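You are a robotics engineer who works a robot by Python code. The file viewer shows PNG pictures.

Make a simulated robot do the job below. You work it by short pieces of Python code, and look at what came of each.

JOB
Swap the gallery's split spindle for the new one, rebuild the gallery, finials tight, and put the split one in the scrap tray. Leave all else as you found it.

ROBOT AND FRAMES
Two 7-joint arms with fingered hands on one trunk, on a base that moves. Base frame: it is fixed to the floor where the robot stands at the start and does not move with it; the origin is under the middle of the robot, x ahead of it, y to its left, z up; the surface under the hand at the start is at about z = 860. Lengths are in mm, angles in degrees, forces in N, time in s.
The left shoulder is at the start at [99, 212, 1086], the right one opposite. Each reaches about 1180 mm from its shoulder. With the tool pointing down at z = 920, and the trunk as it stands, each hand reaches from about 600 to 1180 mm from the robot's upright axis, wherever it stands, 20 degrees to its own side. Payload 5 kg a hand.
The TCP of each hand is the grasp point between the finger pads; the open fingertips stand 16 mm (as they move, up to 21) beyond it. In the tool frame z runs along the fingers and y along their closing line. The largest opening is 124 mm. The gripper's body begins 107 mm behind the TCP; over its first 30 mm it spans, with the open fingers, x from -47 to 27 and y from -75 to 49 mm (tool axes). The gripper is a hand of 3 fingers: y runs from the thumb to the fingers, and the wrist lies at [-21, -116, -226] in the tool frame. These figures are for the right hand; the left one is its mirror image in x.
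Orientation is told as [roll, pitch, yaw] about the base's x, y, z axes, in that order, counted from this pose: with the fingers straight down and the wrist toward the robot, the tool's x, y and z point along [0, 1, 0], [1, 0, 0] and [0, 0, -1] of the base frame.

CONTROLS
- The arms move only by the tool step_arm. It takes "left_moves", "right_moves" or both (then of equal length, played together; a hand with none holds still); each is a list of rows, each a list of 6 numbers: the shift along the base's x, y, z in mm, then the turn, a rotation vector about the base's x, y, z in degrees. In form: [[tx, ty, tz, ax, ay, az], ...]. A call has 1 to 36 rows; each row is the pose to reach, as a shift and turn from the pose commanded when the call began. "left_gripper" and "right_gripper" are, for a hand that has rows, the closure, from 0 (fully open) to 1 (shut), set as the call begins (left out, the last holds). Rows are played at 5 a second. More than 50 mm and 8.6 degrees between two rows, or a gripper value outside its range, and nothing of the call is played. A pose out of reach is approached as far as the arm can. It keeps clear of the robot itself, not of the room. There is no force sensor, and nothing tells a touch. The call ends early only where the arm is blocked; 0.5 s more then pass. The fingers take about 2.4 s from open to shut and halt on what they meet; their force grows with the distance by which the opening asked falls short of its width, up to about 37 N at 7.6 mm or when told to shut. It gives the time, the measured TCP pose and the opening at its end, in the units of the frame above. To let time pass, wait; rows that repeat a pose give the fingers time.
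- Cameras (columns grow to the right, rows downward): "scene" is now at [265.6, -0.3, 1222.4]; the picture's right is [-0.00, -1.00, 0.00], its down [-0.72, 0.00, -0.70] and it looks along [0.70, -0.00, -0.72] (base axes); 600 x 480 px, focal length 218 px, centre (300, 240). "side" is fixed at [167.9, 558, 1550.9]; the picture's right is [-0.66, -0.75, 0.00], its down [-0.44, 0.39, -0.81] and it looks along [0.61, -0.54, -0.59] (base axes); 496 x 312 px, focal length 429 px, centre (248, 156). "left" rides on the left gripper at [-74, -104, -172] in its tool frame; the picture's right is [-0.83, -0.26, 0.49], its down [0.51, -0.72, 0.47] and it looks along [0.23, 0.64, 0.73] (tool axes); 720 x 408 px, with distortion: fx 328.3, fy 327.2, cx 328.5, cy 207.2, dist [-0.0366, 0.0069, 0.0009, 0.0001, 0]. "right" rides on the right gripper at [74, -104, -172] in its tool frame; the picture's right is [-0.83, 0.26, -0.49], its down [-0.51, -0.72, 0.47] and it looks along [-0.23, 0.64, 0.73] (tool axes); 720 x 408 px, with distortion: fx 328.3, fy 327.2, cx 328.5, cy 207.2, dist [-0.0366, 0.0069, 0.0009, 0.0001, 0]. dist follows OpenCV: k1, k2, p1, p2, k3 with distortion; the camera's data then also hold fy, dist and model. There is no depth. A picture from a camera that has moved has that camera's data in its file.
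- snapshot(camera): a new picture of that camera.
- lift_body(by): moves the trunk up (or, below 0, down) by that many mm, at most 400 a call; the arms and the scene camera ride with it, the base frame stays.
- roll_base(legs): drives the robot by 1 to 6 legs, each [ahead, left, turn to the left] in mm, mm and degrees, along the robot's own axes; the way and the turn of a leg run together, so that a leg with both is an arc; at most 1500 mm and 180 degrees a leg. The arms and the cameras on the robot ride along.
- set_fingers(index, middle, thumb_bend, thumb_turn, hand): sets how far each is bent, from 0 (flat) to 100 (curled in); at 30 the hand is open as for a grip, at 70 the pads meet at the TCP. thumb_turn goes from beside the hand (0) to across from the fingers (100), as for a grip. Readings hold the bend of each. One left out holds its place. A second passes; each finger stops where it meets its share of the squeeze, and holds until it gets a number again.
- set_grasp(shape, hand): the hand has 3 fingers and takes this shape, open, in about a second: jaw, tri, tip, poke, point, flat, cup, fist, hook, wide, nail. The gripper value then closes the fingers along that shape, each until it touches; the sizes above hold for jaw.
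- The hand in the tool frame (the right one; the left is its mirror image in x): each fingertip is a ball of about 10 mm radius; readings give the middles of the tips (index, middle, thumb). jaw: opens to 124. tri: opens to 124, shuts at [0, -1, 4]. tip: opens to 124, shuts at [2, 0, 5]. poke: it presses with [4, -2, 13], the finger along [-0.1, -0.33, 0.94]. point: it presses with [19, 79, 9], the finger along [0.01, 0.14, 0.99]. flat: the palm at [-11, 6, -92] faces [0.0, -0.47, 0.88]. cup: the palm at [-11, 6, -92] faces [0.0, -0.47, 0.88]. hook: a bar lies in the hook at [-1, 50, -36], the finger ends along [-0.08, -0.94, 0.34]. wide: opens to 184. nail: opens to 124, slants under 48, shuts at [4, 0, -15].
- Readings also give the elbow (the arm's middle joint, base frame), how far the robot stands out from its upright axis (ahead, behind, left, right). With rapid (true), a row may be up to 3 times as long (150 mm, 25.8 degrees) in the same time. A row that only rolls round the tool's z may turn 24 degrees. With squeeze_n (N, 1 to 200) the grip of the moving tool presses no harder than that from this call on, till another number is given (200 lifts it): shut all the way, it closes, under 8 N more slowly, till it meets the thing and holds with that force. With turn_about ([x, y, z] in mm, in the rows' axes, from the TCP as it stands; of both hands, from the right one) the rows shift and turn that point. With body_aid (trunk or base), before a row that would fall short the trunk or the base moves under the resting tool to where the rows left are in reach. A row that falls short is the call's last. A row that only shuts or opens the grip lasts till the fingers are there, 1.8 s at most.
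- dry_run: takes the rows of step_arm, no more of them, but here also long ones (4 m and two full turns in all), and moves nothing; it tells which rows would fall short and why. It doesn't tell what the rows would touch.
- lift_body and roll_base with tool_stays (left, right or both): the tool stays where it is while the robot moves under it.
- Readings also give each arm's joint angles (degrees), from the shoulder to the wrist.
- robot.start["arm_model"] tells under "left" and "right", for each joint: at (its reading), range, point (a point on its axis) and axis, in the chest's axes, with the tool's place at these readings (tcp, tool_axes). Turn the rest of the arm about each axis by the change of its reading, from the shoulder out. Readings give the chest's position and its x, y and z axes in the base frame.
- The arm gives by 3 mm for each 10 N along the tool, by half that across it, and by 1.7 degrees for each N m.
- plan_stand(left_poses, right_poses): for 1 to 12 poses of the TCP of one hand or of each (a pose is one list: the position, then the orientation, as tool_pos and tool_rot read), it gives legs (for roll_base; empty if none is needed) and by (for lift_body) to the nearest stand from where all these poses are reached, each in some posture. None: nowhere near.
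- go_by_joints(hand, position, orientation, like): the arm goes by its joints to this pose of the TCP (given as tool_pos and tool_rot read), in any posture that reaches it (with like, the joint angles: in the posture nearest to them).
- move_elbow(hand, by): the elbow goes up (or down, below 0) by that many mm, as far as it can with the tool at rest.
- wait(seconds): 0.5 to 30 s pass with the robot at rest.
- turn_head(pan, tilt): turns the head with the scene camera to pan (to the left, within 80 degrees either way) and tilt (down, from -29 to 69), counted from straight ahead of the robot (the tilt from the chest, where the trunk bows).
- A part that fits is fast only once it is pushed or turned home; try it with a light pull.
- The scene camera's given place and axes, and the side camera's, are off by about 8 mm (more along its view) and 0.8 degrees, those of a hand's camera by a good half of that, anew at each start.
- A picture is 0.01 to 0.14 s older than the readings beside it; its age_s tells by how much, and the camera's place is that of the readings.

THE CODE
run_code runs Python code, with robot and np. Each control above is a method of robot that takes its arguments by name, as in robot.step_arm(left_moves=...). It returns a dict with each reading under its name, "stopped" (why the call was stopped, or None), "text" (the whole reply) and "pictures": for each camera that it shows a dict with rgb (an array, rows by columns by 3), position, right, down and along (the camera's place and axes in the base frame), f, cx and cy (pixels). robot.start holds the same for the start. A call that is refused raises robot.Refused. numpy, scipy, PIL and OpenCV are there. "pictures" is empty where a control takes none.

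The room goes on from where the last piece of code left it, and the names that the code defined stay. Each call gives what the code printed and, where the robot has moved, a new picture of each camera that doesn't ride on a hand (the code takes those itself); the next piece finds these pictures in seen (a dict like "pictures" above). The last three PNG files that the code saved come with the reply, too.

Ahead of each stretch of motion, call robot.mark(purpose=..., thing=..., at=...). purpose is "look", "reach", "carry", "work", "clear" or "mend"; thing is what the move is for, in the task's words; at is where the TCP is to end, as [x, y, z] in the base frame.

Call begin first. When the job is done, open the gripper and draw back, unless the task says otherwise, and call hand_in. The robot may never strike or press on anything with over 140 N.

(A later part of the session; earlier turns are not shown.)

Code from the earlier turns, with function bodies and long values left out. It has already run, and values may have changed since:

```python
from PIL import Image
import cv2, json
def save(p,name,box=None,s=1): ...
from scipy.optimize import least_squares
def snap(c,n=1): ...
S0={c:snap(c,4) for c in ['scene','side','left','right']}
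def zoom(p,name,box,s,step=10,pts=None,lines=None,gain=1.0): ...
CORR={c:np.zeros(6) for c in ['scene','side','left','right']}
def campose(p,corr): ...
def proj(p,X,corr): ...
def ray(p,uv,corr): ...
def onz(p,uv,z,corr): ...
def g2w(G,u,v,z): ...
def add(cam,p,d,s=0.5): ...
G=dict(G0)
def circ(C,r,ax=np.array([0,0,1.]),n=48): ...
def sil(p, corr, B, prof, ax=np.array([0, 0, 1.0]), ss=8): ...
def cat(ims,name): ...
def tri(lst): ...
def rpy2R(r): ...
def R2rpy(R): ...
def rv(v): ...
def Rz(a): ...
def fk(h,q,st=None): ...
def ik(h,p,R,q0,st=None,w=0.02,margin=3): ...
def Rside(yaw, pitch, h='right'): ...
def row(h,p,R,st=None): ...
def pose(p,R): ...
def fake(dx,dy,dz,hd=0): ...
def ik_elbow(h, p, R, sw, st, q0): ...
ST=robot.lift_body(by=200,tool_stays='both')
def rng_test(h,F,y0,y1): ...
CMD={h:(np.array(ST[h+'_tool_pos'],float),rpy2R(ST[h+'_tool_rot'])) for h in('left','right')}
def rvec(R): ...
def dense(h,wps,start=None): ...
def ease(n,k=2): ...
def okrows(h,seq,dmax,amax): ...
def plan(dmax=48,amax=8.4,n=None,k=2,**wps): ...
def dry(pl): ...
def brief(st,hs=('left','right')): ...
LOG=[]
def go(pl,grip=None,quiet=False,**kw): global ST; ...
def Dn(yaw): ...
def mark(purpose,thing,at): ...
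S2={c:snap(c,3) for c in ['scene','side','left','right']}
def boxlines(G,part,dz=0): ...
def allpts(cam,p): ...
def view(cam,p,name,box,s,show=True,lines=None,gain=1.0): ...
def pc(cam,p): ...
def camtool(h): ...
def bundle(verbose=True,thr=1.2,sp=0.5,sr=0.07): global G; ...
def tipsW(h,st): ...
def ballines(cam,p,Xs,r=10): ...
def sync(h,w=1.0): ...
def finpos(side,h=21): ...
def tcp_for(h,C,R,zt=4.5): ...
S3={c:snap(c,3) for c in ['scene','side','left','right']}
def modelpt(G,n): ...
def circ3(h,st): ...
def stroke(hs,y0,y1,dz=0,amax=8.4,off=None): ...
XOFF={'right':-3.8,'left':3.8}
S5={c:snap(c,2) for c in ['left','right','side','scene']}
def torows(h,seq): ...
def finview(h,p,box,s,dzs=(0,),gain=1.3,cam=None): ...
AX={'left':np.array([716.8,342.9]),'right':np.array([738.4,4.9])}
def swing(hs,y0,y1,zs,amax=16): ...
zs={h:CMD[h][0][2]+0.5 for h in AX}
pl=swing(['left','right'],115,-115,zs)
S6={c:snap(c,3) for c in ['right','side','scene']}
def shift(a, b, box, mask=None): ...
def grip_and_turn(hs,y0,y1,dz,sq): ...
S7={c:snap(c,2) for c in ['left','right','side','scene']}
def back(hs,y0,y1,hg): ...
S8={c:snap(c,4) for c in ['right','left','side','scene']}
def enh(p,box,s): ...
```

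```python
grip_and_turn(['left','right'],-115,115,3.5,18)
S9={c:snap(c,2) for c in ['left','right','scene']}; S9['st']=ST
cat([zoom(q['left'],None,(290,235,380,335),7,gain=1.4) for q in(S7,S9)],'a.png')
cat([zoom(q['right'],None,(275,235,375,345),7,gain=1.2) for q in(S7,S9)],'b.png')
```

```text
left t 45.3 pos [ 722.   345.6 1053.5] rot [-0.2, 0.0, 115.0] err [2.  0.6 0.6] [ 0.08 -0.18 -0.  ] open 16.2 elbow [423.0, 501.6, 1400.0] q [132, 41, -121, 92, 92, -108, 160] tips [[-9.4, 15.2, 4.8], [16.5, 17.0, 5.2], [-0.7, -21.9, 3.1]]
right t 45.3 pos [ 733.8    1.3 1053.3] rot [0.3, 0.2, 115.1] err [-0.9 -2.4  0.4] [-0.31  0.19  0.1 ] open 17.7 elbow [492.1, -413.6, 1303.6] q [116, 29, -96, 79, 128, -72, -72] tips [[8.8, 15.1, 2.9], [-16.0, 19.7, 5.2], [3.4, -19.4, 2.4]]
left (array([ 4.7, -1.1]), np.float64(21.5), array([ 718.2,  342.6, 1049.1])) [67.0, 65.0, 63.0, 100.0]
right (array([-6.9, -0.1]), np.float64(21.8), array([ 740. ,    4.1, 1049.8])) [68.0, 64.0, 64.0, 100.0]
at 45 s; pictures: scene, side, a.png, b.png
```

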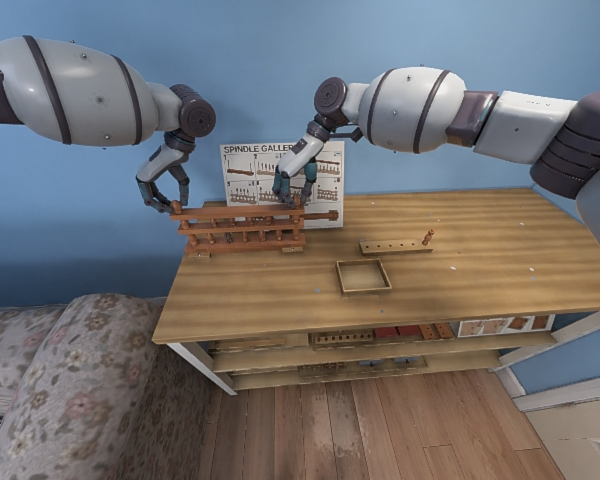

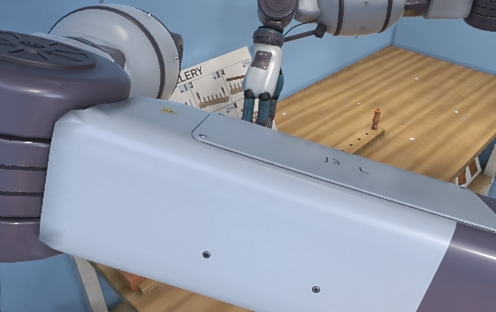

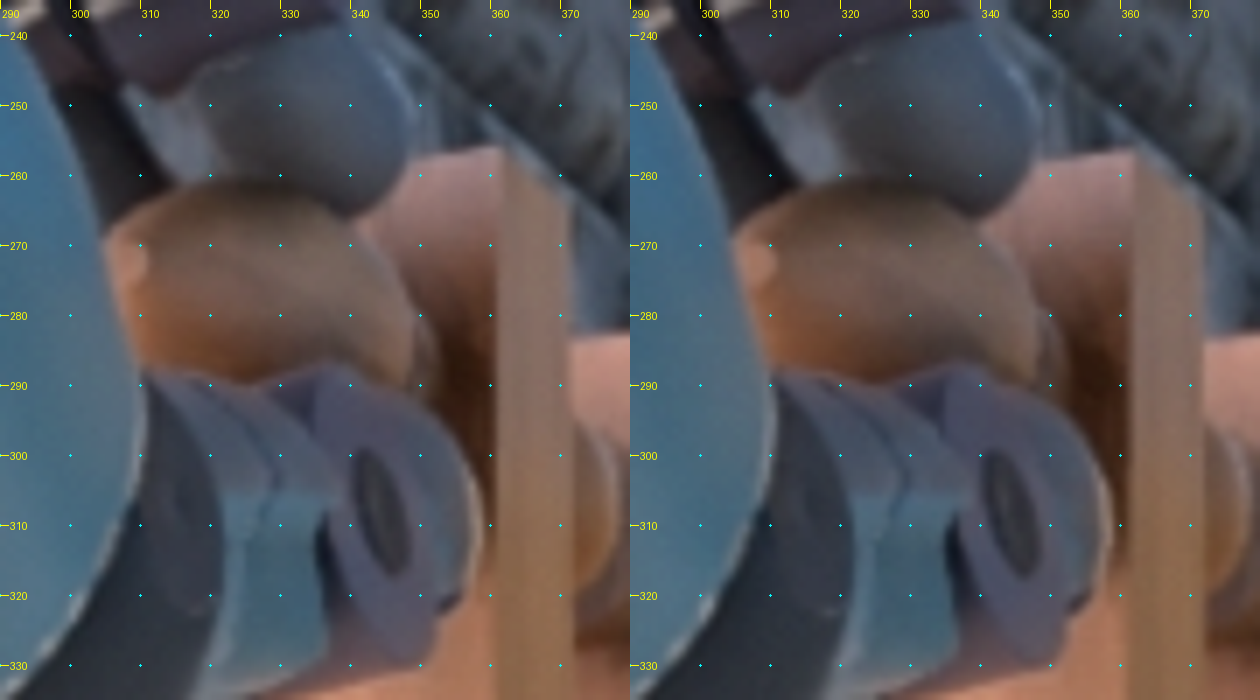

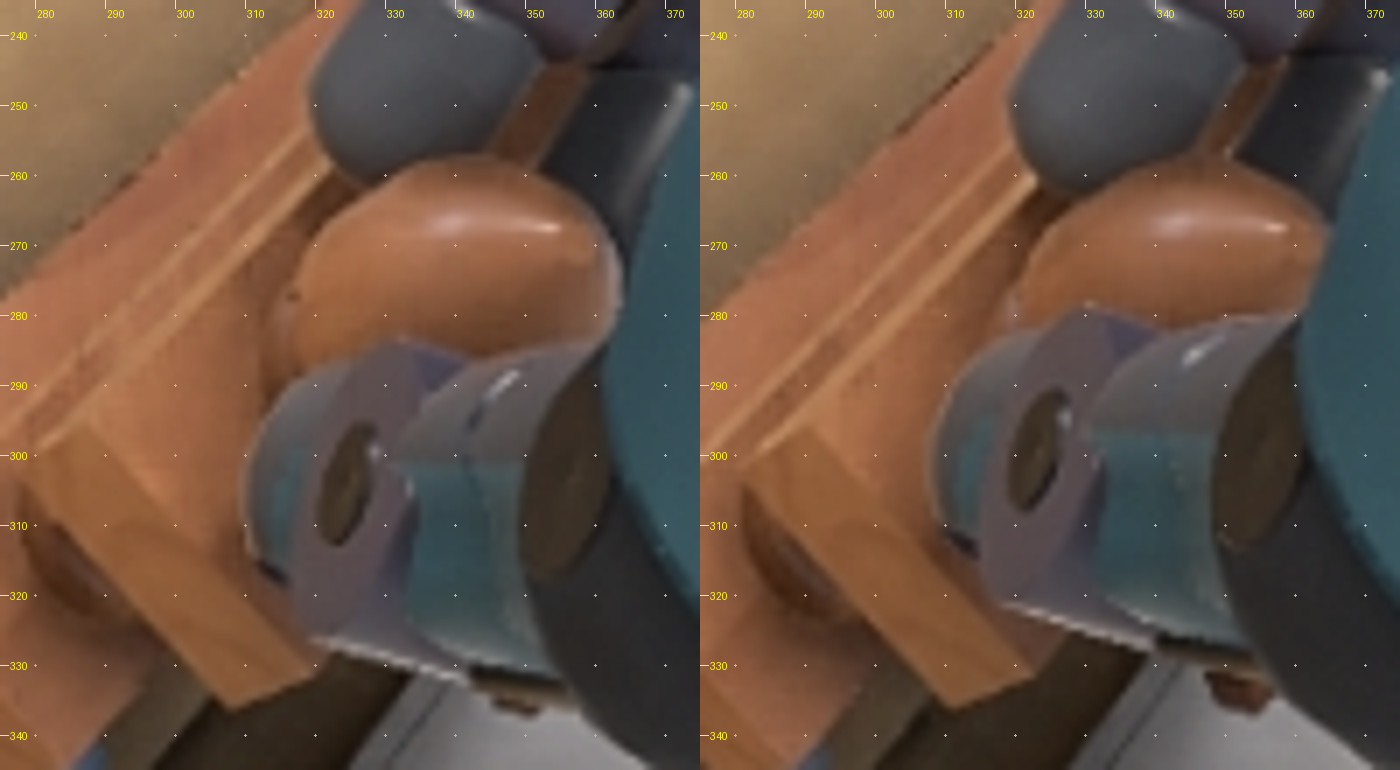

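```python
cat([enh(q['left'],(298,250,360,300),8) for q in(S5,S7,S9)],'a.png')
cat([zoom(q['side'],None,(110,190,138,224),14,gain=1.3) for q in(S0,S3,S6,S8)],'b.png')
cat([enh(q['right'],(308,250,370,295),8) for q in(S5,S7,S9)],'c.png')
print(shift(S6['side'],S8['side'],(118,193,133,218)),shift(S6['side'],S8['side'],(254,120,267,140)))
for l in LOG: print(l['time_s'],l['left_opening'],l['left_bend'],l['right_opening'],l['right_bend'])
```

```text
[-0.08 -0.35] [ 0.03 -0.17]
5.9 58.5 [51.0, 51.0, 52.0, 100.0] 58.7 [51.0, 51.0, 51.0, 100.0]
9.3 58.9 [51.0, 51.0, 52.0, 100.0] 58.8 [51.0, 51.0, 51.0, 100.0]
11.1 20.3 [64.0, 64.0, 63.0, 100.0] 22.9 [64.0, 64.0, 62.0, 100.0]
17.6 14.5 [70.0, 65.0, 63.0, 100.0] 16.6 [67.0, 65.0, 63.0, 100.0]
23.3 50.7 [53.0, 53.0, 54.0, 100.0] 52.6 [53.0, 53.0, 53.0, 100.0]
31.5 16.5 [67.0, 65.0, 63.0, 100.0] 18.8 [66.0, 66.0, 63.0, 100.0]
37.0 49.9 [53.0, 53.0, 54.0, 100.0] 52.5 [54.0, 53.0, 54.0, 100.0]
45.3 16.2 [67.0, 65.0, 63.0, 100.0] 17.7 [68.0, 64.0, 64.0, 100.0]
at 45 s; pictures: a.png, b.png, c.png
```

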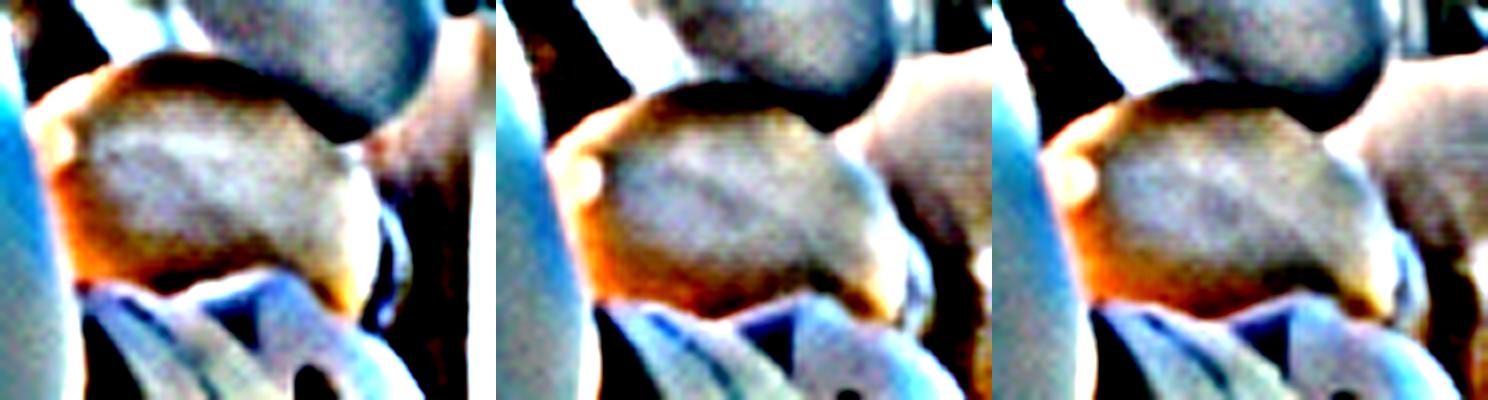

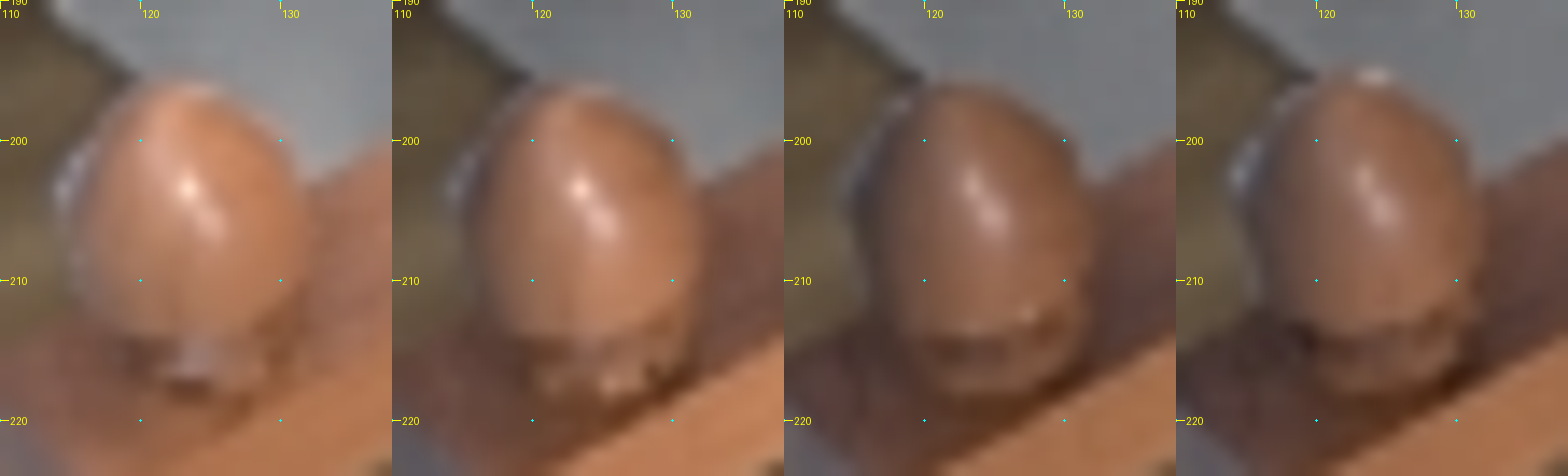

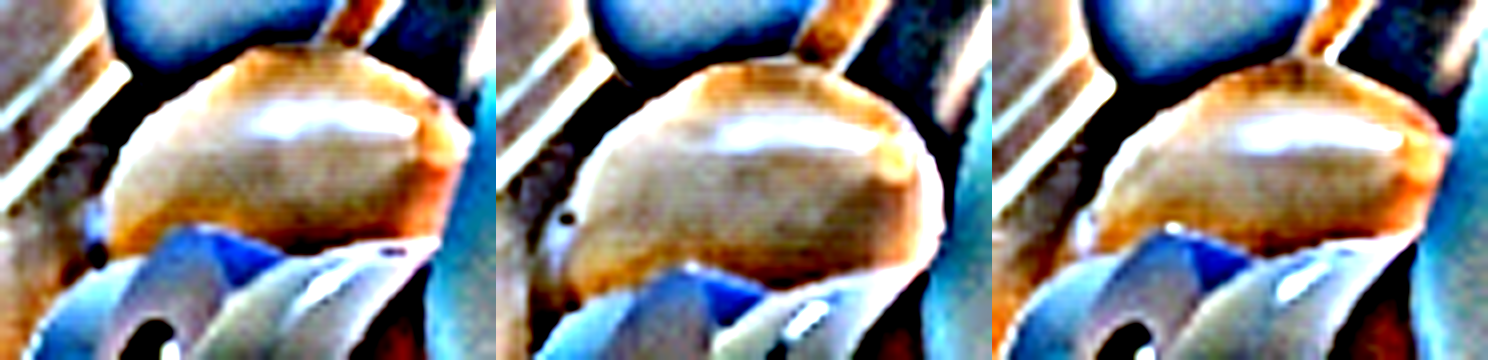

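```python
back(['left','right'],115,-115,20.5)
SB=[None]*3+[{c:snap(c,4) for c in ['right','left','side']}]; SB[:3]=[S3,S6,S8]
print(shift(S8['side'],SB[3]['side'],(118,193,133,218)),shift(S8['side'],SB[3]['side'],(254,120,267,140)))
grip_and_turn(['left','right'],-115,115,3.5,18)
SE=[S5,S7,S9,{c:snap(c,2) for c in ['left','right','scene']}]
cat([zoom(q['left'],None,(290,235,380,335),7,gain=1.4) for q in SE[-2:]],'a.png')
cat([zoom(q['right'],None,(275,235,375,345),7,gain=1.2) for q in SE[-2:]],'b.png')
cat([zoom(q['side'],None,(110,190,138,224),14,gain=1.3) for q in SB],'c.png')
```

```text
left t 51.0 pos [ 714.1  343.3 1051.3] rot [0.3, -0.2, -115.1] err [ 1.  -0.8  1.4] [-0.31 -0.19 -0.1 ] open 52.2 elbow [362.2, 584.2, 1302.3] q [118, 55, -98, 79, 131, -88, -94] tips [[-8.4, 35.3, 5.5], [15.7, 36.2, 5.1], [-0.1, -37.7, 3.7]]
right t 51.0 pos [ 742.8    3.  1050.8] rot [0.2, 0.1, -114.8] err [1.2 0.2 0.9] [ 0.01 -0.22  0.2 ] open 51.3 elbow [517.9, -214.7, 1426.0] q [133, 4, -123, 73, 115, -105, 172] tips [[7.8, 35.9, 5.9], [-15.8, 35.0, 5.4], [0.4, -37.2, 2.9]]
[-0.12 -0.27] [ 0.03 -0.16]
left t 59.1 pos [ 721.3  345.6 1053.8] rot [-0.1, 0.1, 115.2] err [1.3 0.6 0.4] [-0.05 -0.13  0.2 ] open 14.7 elbow [420.5, 506.4, 1393.6] q [133, 42, -120, 92, 92, -109, 160] tips [[-9.5, 14.2, 5.2], [17.1, 16.4, 5.2], [0.8, -22.2, 3.6]]
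right t 59.1 pos [ 733.3    2.7 1053.1] rot [-0.1, 0.0, 115.1] err [-1.4 -1.  -0.3] [ 0.04 -0.09  0.1 ] open 16.3 elbow [494.8, -412.6, 1304.9] q [116, 29, -96, 80, 128, -72, -71] tips [[9.5, 13.1, 3.9], [-14.8, 17.8, 4.9], [4.5, -20.8, 3.3]]
left (array([ 5.2, -1.3]), np.float64(21.3), array([ 717.2,  342.2, 1049.1])) [67.0, 66.0, 63.0, 100.0]
right (array([-6. , -1.9]), np.float64(21.6), array([ 739.6,    3.5, 1049.1])) [69.0, 65.0, 63.0, 100.0]
at 59 s; pictures: scene, side, a.png, b.png, c.png
```

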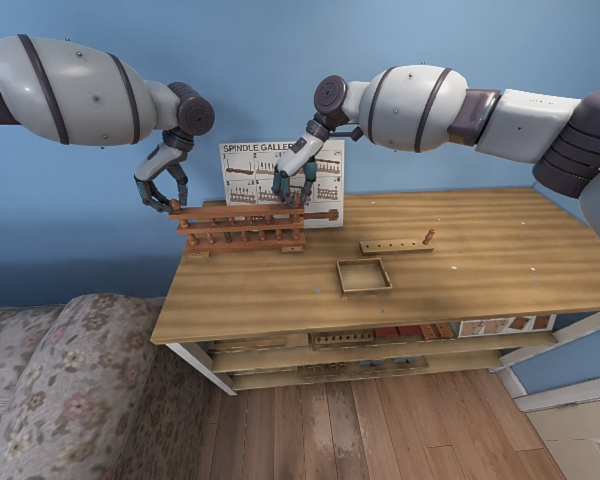

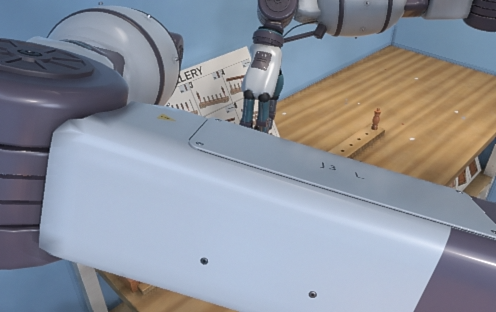

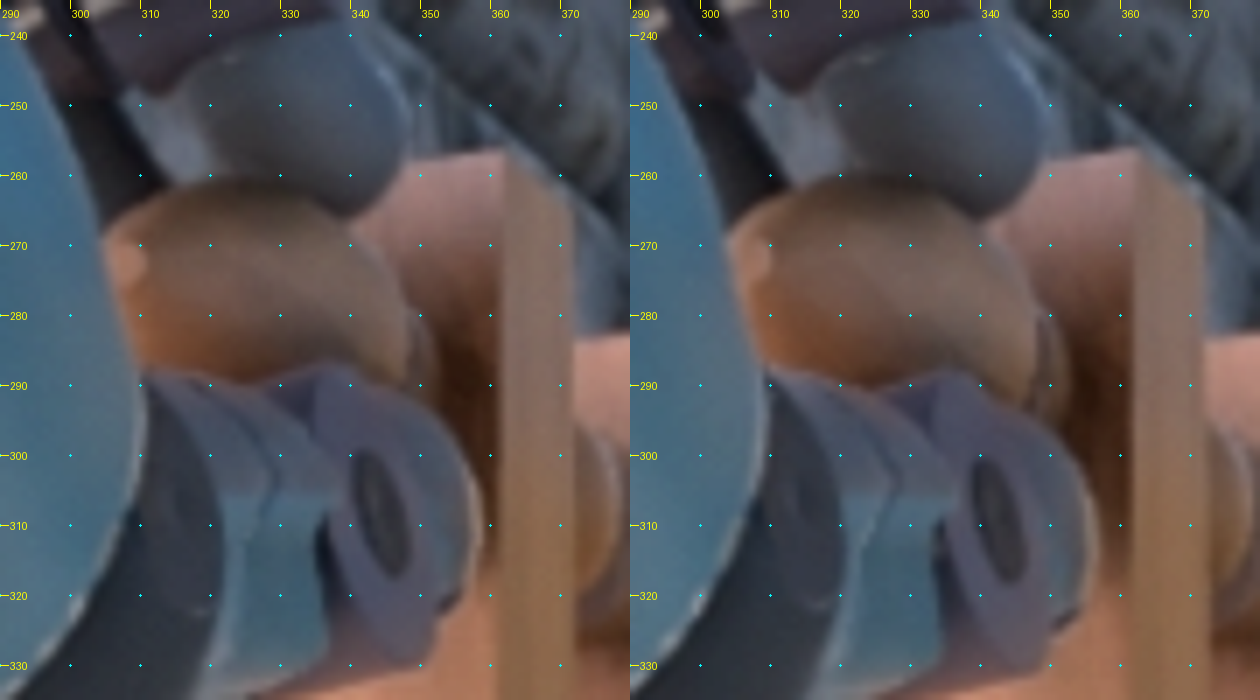

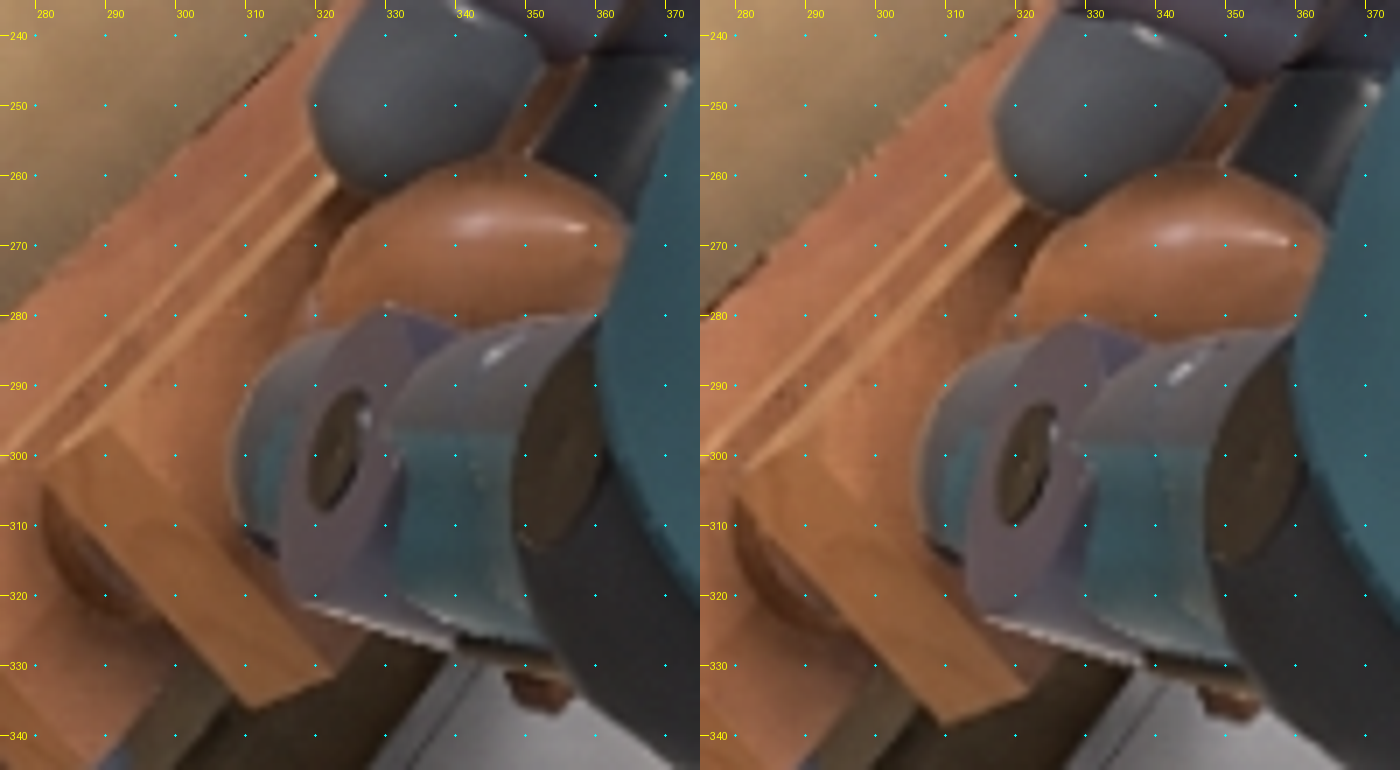

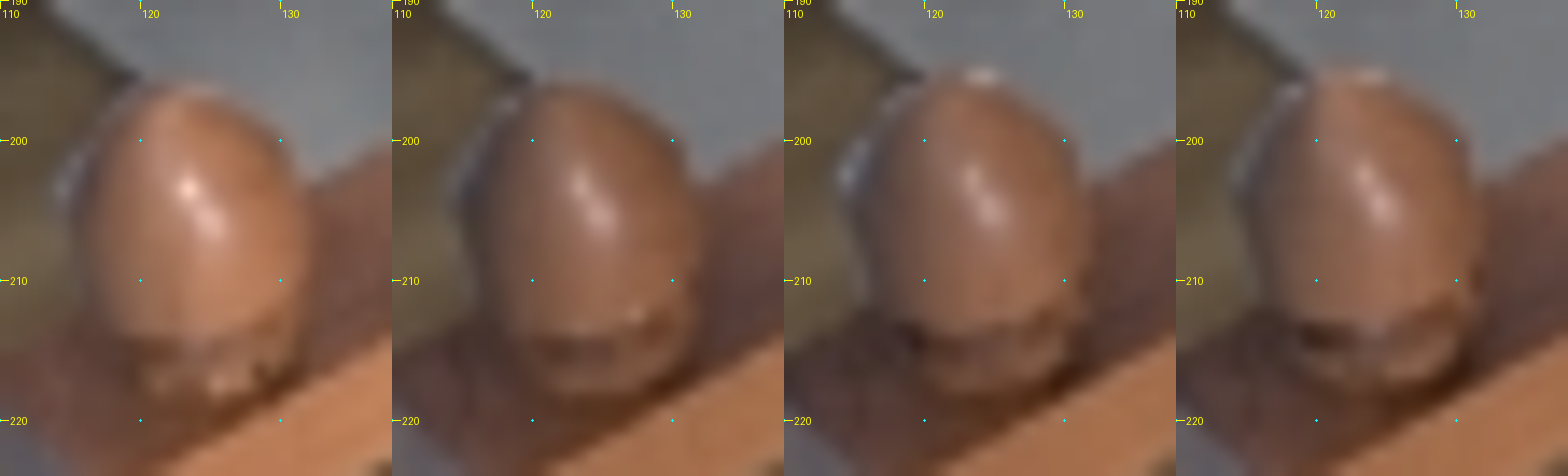

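```python
AX={'left':np.array([716.7,342.9]),'right':np.array([738.8,4.9])}
def cycle(hg,dz,sq=18,hs=['left','right']):
    back(hs,115,-115,hg)
    SB.append({c:snap(c,4) for c in ['right','left','side']})
    print('side shift',shift(SB[-2]['side'],SB[-1]['side'],(118,193,133,218)),shift(SB[-2]['side'],SB[-1]['side'],(254,120,267,140)))
    grip_and_turn(hs,-115,115,dz,sq)
    SE.append({c:snap(c,2) for c in ['left','right','scene']}); SE[-1]['st']=ST
    cat([zoom(q['left'],None,(290,235,380,335),7,gain=1.4) for q in SE[-2:]],'a.png')
    cat([zoom(q['right'],None,(275,235,375,345),7,gain=1.2) for q in SE[-2:]],'b.png')
cycle(18,3.5)
```

```text
left t 65.2 pos [ 713.2  343.2 1048. ] rot [0.0, 0.0, -115.0] err [ 0.2 -0.9  0.6] [0. 0. 0.] open 51.0 elbow [364.4, 586.4, 1299.3] q [118, 55, -98, 79, 130, -88, -93] tips [[-8.8, 35.1, 3.8], [15.6, 35.2, 5.0], [0.0, -36.6, 3.8]]
right t 65.2 pos [ 742.3    2.2 1048.3] rot [0.1, 0.0, -114.6] err [ 0.3 -0.6  0.9] [-0.04 -0.09  0.4 ] open 52.9 elbow [519.1, -216.9, 1424.4] q [133, 4, -123, 73, 115, -105, 172] tips [[9.4, 36.1, 5.4], [-15.2, 35.8, 4.5], [-0.7, -37.3, 3.7]]
side shift [-0.11 -0.24] [ 0.05 -0.18]
left t 73.4 pos [ 721.4  346.8 1051.3] rot [-0.5, -0.2, 115.1] err [1.5 1.8 0.4] [ 0.39 -0.37  0.1 ] open 17.3 elbow [423.4, 506.1, 1394.5] q [133, 41, -121, 92, 92, -108, 160] tips [[-10.9, 12.1, 5.3], [14.7, 17.0, 4.9], [-3.3, -21.4, 2.6]]
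right t 73.4 pos [ 730.8    1.8 1051.1] rot [0.3, -0.3, 115.2] err [-4.3 -1.9  0.2] [0.14 0.4  0.2 ] open 15.1 elbow [494.1, -413.4, 1307.2] q [116, 29, -96, 80, 129, -72, -71] tips [[9.2, 11.4, 3.4], [-15.7, 18.6, 5.0], [11.9, -8.2, 0.8]]
left (array([ 5. , -1.9]), np.float64(21.2), array([ 717.7,  343. , 1047. ])) [69.0, 65.0, 62.0, 100.0]
right (array([-7.9, -0.9]), np.float64(21.1), array([ 738.3,    4.3, 1048. ])) [71.0, 65.0, 66.0, 97.0]
at 73 s; pictures: scene, side, a.png, b.png
```

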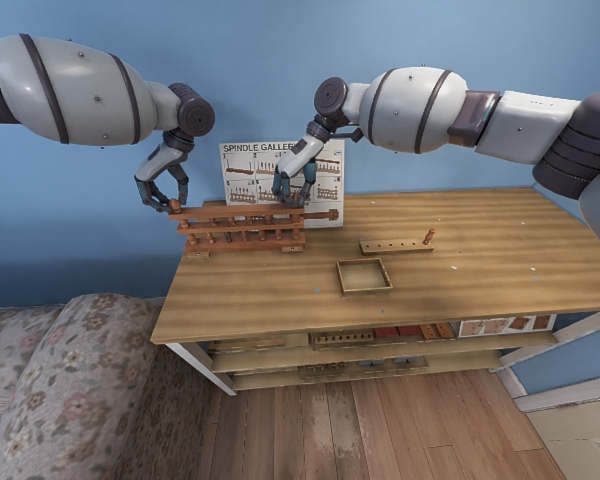

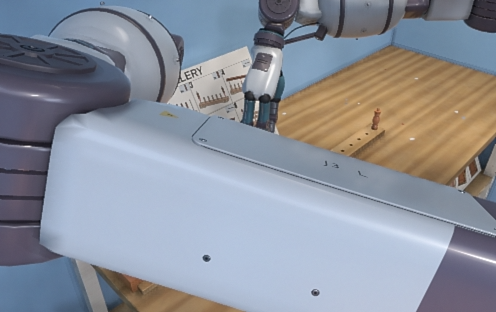

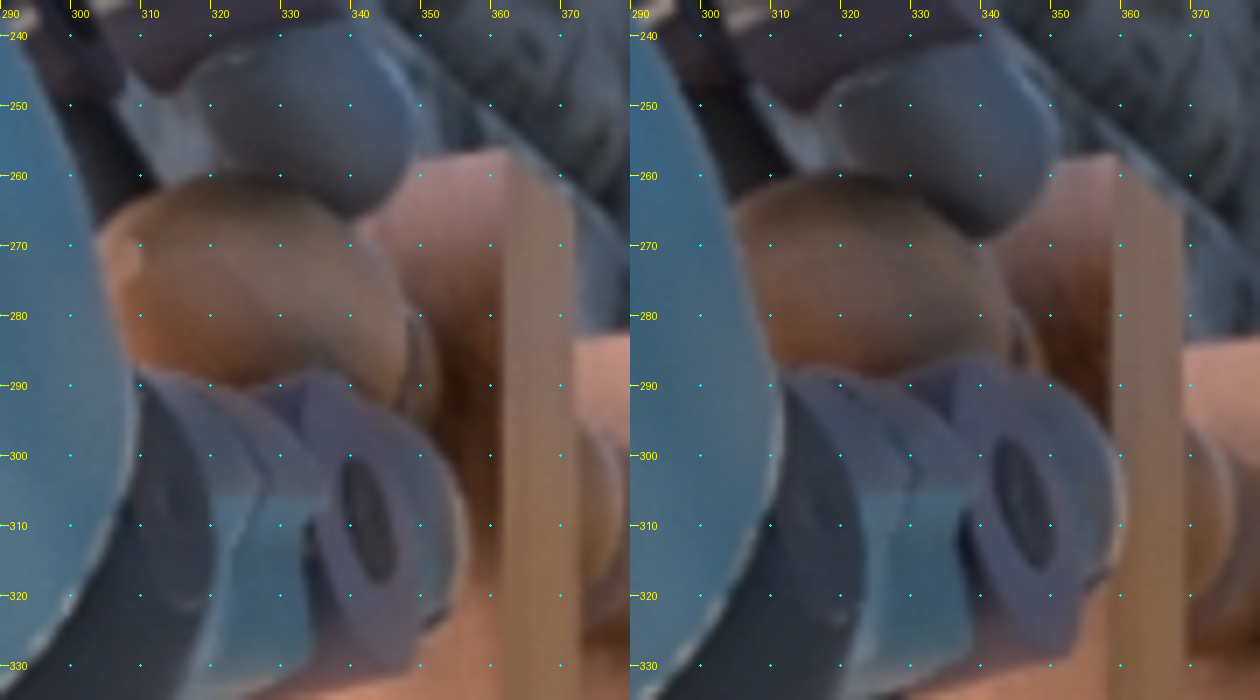

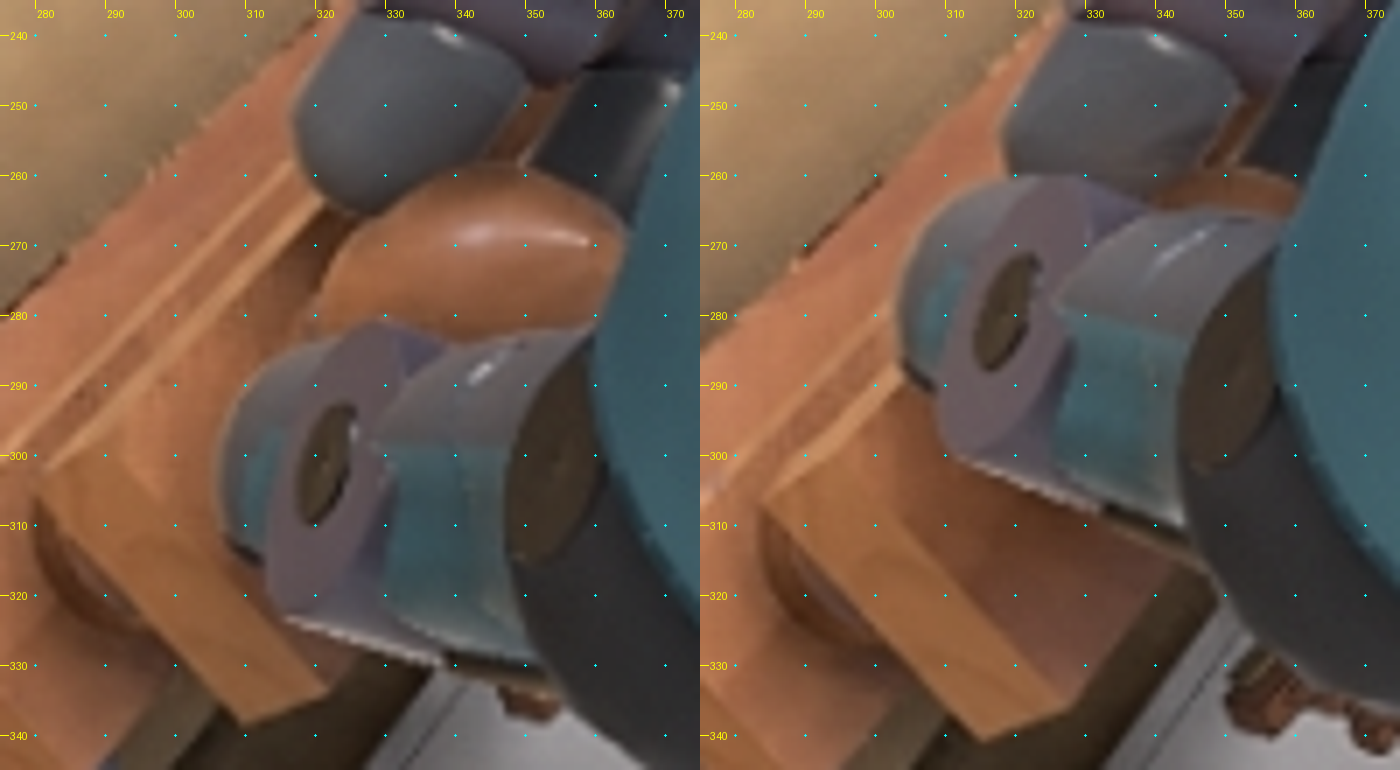

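```python
XOFF={'right':-1.8,'left':1.8}
CMD['left']=(CMD['left'][0]+[0.4,-0.4,0.6],CMD['left'][1]); CMD['right']=(CMD['right'][0]+[0.3,-0.2,0.4],CMD['right'][1])
cycle(22,3.0,sq=9)
```

```text
left t 79.1 pos [ 713.7  343.2 1051.3] rot [0.0, 0.3, -114.9] err [-1.2 -0.  -0.1] [ 0.27 -0.13  0.1 ] open 51.5 elbow [360.1, 578.1, 1312.4] q [119, 54, -101, 78, 132, -86, -94] tips [[-9.6, 36.0, 4.8], [15.8, 34.7, 4.7], [0.1, -37.6, 4.4]]
right t 79.1 pos [ 740.2    3.2 1052.8] rot [0.2, 0.1, -114.8] err [-0.  -0.5  1.4] [ 0.01 -0.22  0.2 ] open 52.2 elbow [520.9, -216.8, 1427.3] q [132, 4, -123, 73, 115, -104, 172] tips [[8.9, 35.8, 4.7], [-15.9, 36.0, 4.7], [-0.2, -37.9, 3.9]]
side shift [ 0.04 -0.29] [-0.02 -0.12]
left t 86.8 pos [ 717.1  343.7 1054.8] rot [0.0, 0.2, 115.1] err [-1.  -0.4  0.4] [-0.18 -0.08  0.1 ] open 14.7 elbow [420.3, 509.5, 1396.7] q [132, 42, -119, 92, 92, -108, 160] tips [[-7.5, 19.0, 5.4], [15.7, 15.1, 5.8], [-0.1, -22.6, 4.2]]
right t 86.8 pos [ 736.7    3.1 1055.1] rot [-0.1, 0.0, 115.4] err [-0.3 -1.5  0.7] [ 0.04 -0.09  0.4 ] open 21.0 elbow [495.0, -407.9, 1307.1] q [116, 28, -96, 79, 129, -72, -72] tips [[9.3, 18.3, 5.4], [-15.1, 17.0, 3.7], [-0.7, -21.7, 2.5]]
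left (array([ 1.1, -0.9]), np.float64(21.7), array([ 716.5,  342.4, 1049.7])) [64.0, 66.0, 64.0, 100.0]
right (array([-2. , -0.1]), np.float64(21.6), array([ 738.5,    3.8, 1051.2])) [65.0, 65.0, 62.0, 100.0]
at 87 s; pictures: scene, side, a.png, b.png
```

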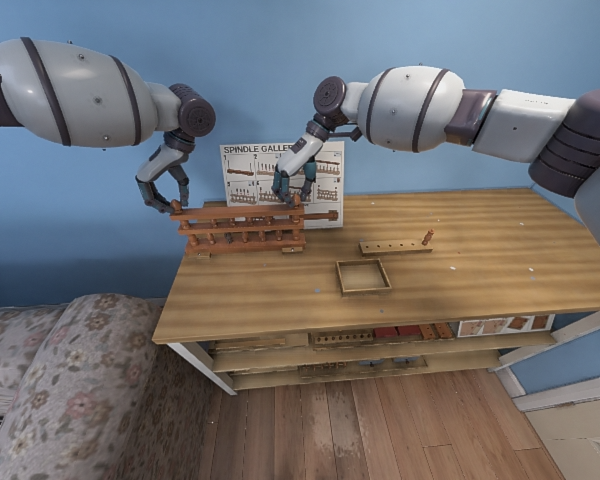

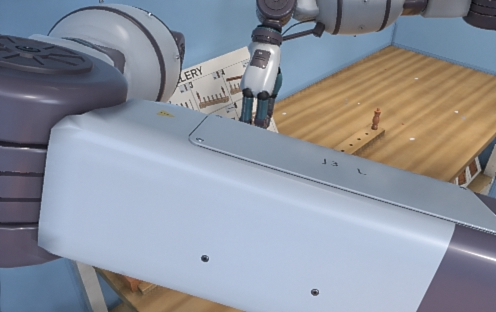

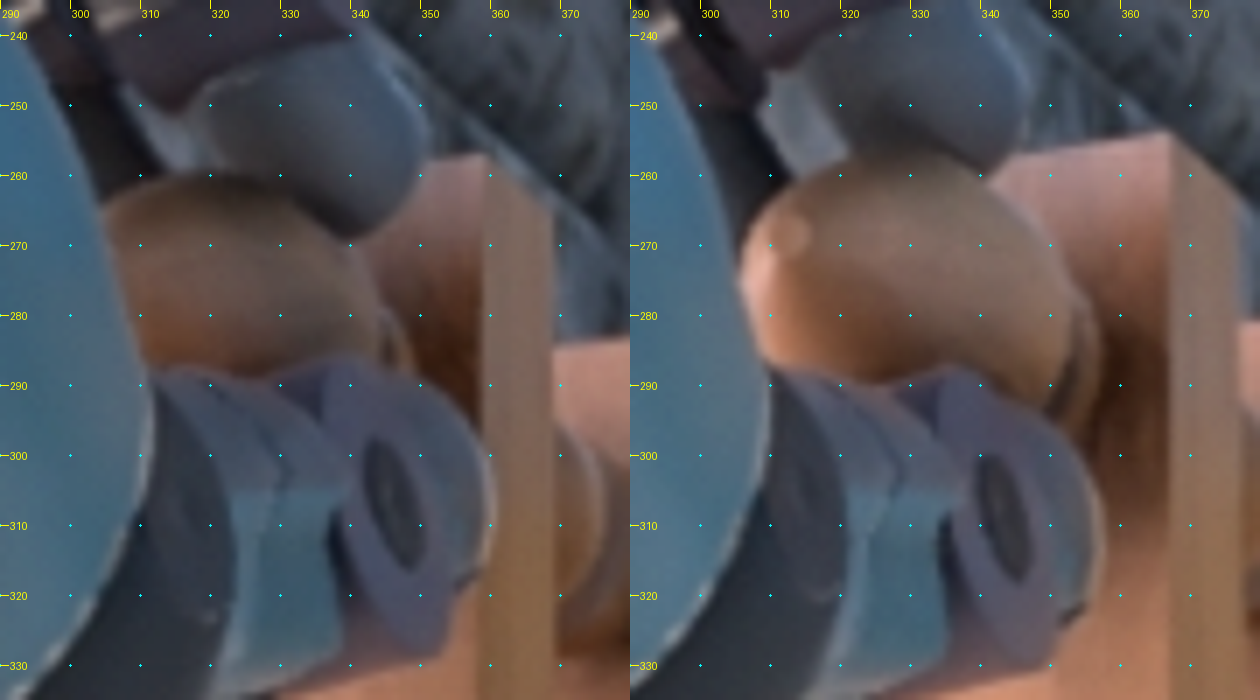

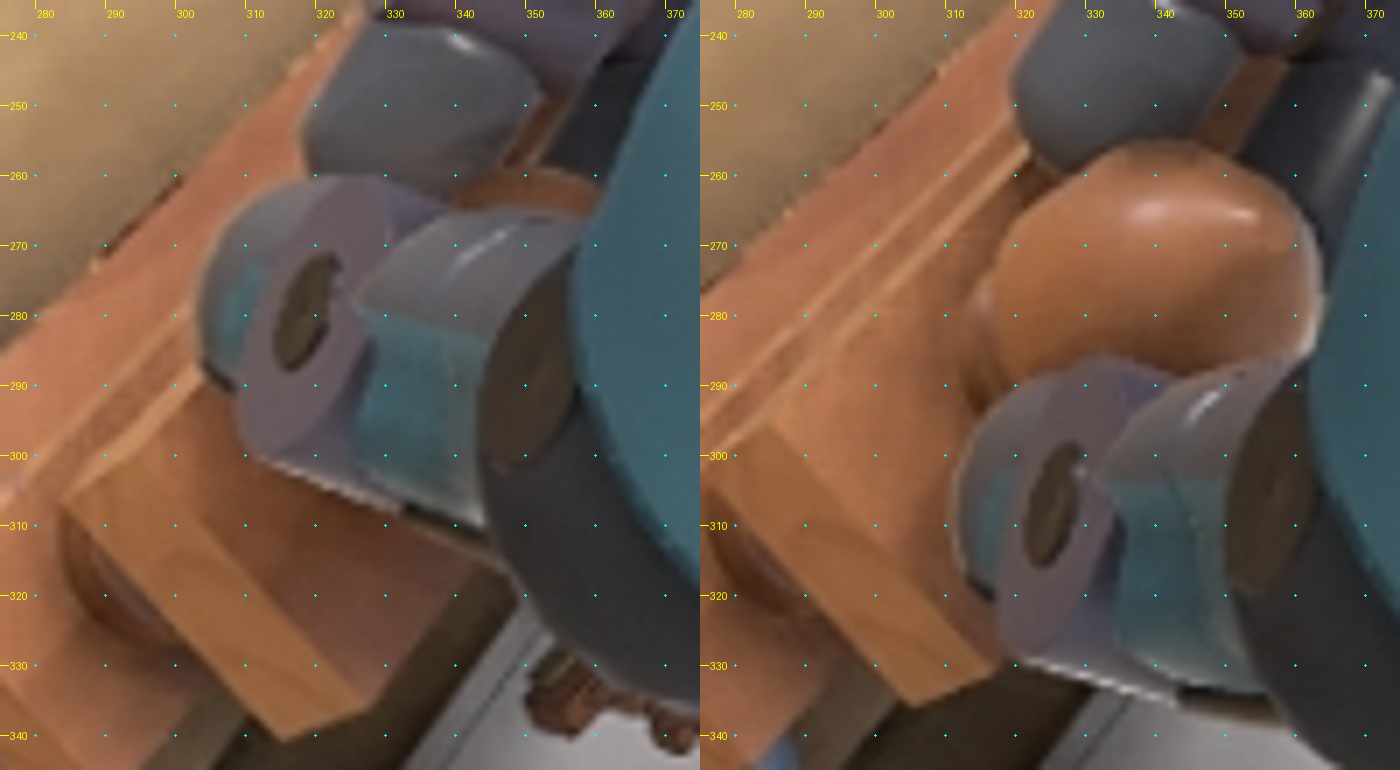

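```python
cat([zoom(S2['right'],None,(140,140,305,220),8)],'a.png')
im=zoom(SB[-1]['right'],None,(0,0,190,408),3,step=1000).rotate(-100,expand=True,resample=Image.BICUBIC); im.save('b.png')
cat([zoom(SB[-1]['right'],None,(80,95,150,210),8,step=1000).rotate(-110,expand=True,resample=Image.BICUBIC),zoom(SB[-1]['right'],None,(50,205,140,350),6,step=1000).rotate(-100,expand=True,resample=Image.BICUBIC)],'c.png')
```

```text
at 87 s; pictures: a.png, b.png
```

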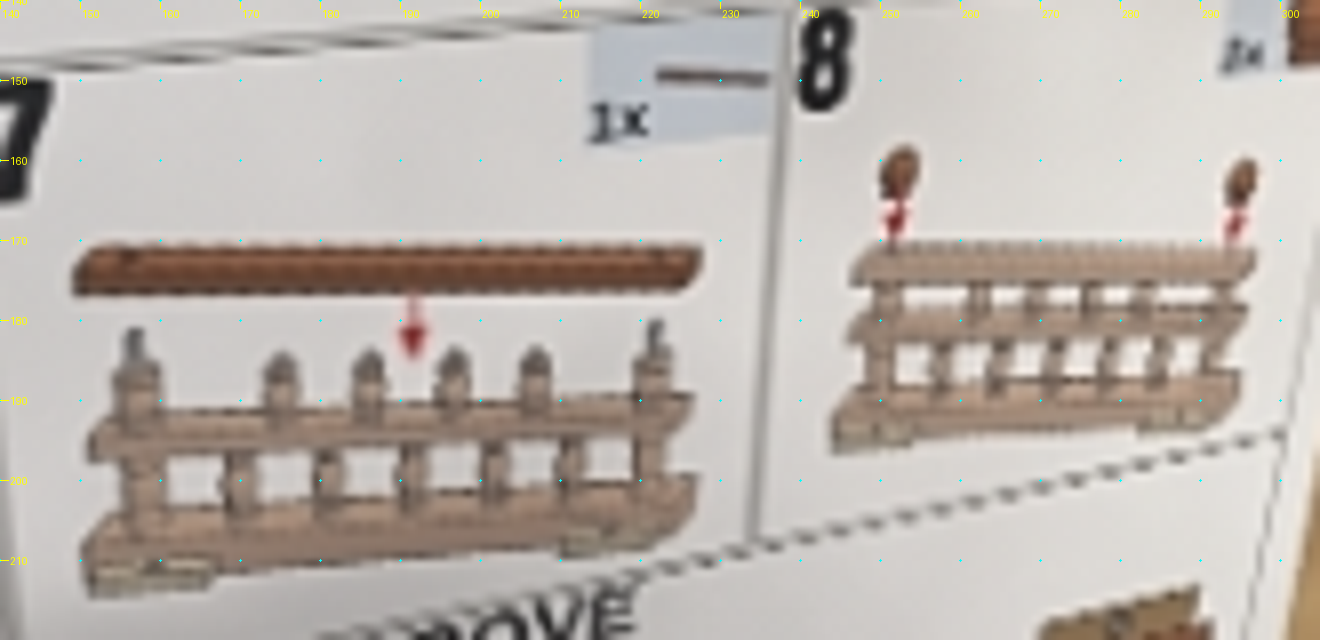

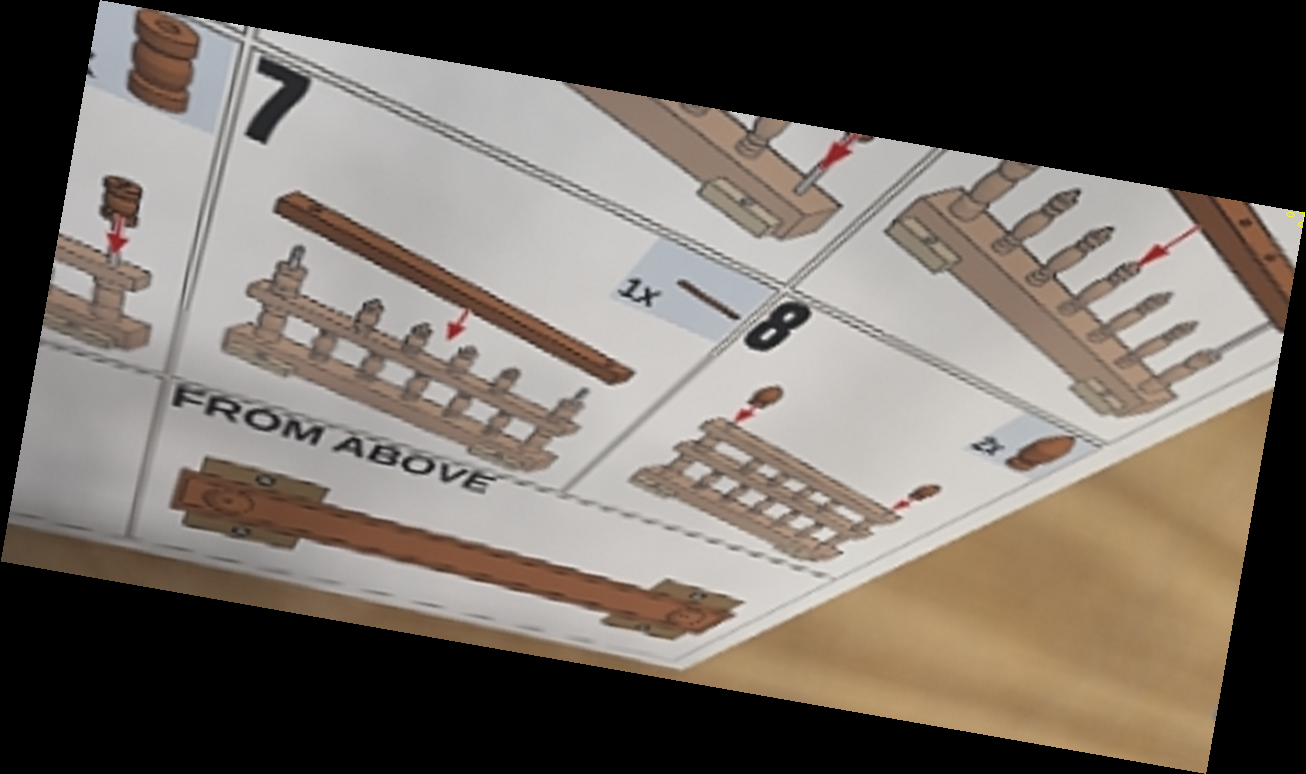

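```python
cycle(22,3.5,sq=10)
cat([zoom(q['side'],None,(110,188,138,224),9,gain=1.3) for q in SB[-6:]],'c.png')
```

```text
left t 92.5 pos [ 714.3  342.5 1051.8] rot [0.3, -0.1, -115.1] err [-0.6 -0.7  0.4] [-0.22 -0.23 -0.1 ] open 51.6 elbow [361.6, 580.7, 1315.1] q [117, 54, -100, 78, 131, -87, -94] tips [[-9.4, 34.4, 4.4], [14.4, 35.3, 5.6], [0.1, -36.8, 3.8]]
right t 92.5 pos [ 739.7    3.3 1052.2] rot [0.1, 0.0, -115.0] err [-0.5 -0.4  0.8] [-0.04 -0.09  0.  ] open 51.5 elbow [517.2, -213.5, 1426.9] q [131, 4, -123, 72, 114, -104, 172] tips [[8.0, 34.8, 5.7], [-14.7, 36.5, 4.6], [-0.2, -36.7, 2.7]]
side shift [-0.12 -0.27] [ 0.   -0.18]
left t 100.3 pos [ 716.9  343.9 1053.6] rot [0.0, 0.1, 115.1] err [-1.2 -0.2 -1.3] [-0.09 -0.04  0.1 ] open 19.6 elbow [424.4, 502.3, 1402.8] q [133, 41, -121, 92, 92, -108, 160] tips [[-10.0, 17.0, 5.2], [15.4, 15.0, 3.9], [0.5, -23.3, 3.9]]
right t 100.3 pos [ 737.1    2.7 1055.2] rot [-0.1, 0.0, 115.2] err [ 0.1 -1.9  0.3] [ 0.04 -0.09  0.2 ] open 19.8 elbow [496.1, -407.4, 1306.6] q [116, 28, -96, 79, 129, -72, -72] tips [[7.7, 17.3, 4.9], [-16.0, 17.9, 5.0], [0.4, -20.3, 2.5]]
left (array([ 1.3, -1.6]), np.float64(21.7), array([ 716.4,  341.9, 1049.3])) [65.0, 66.0, 62.0, 100.0]
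right (array([-4.6,  0.2]), np.float64(21.1), array([ 741.2,    4.8, 1051.1])) [65.0, 65.0, 63.0, 100.0]
at 100 s; pictures: scene, side, a.png, b.png, c.png
```

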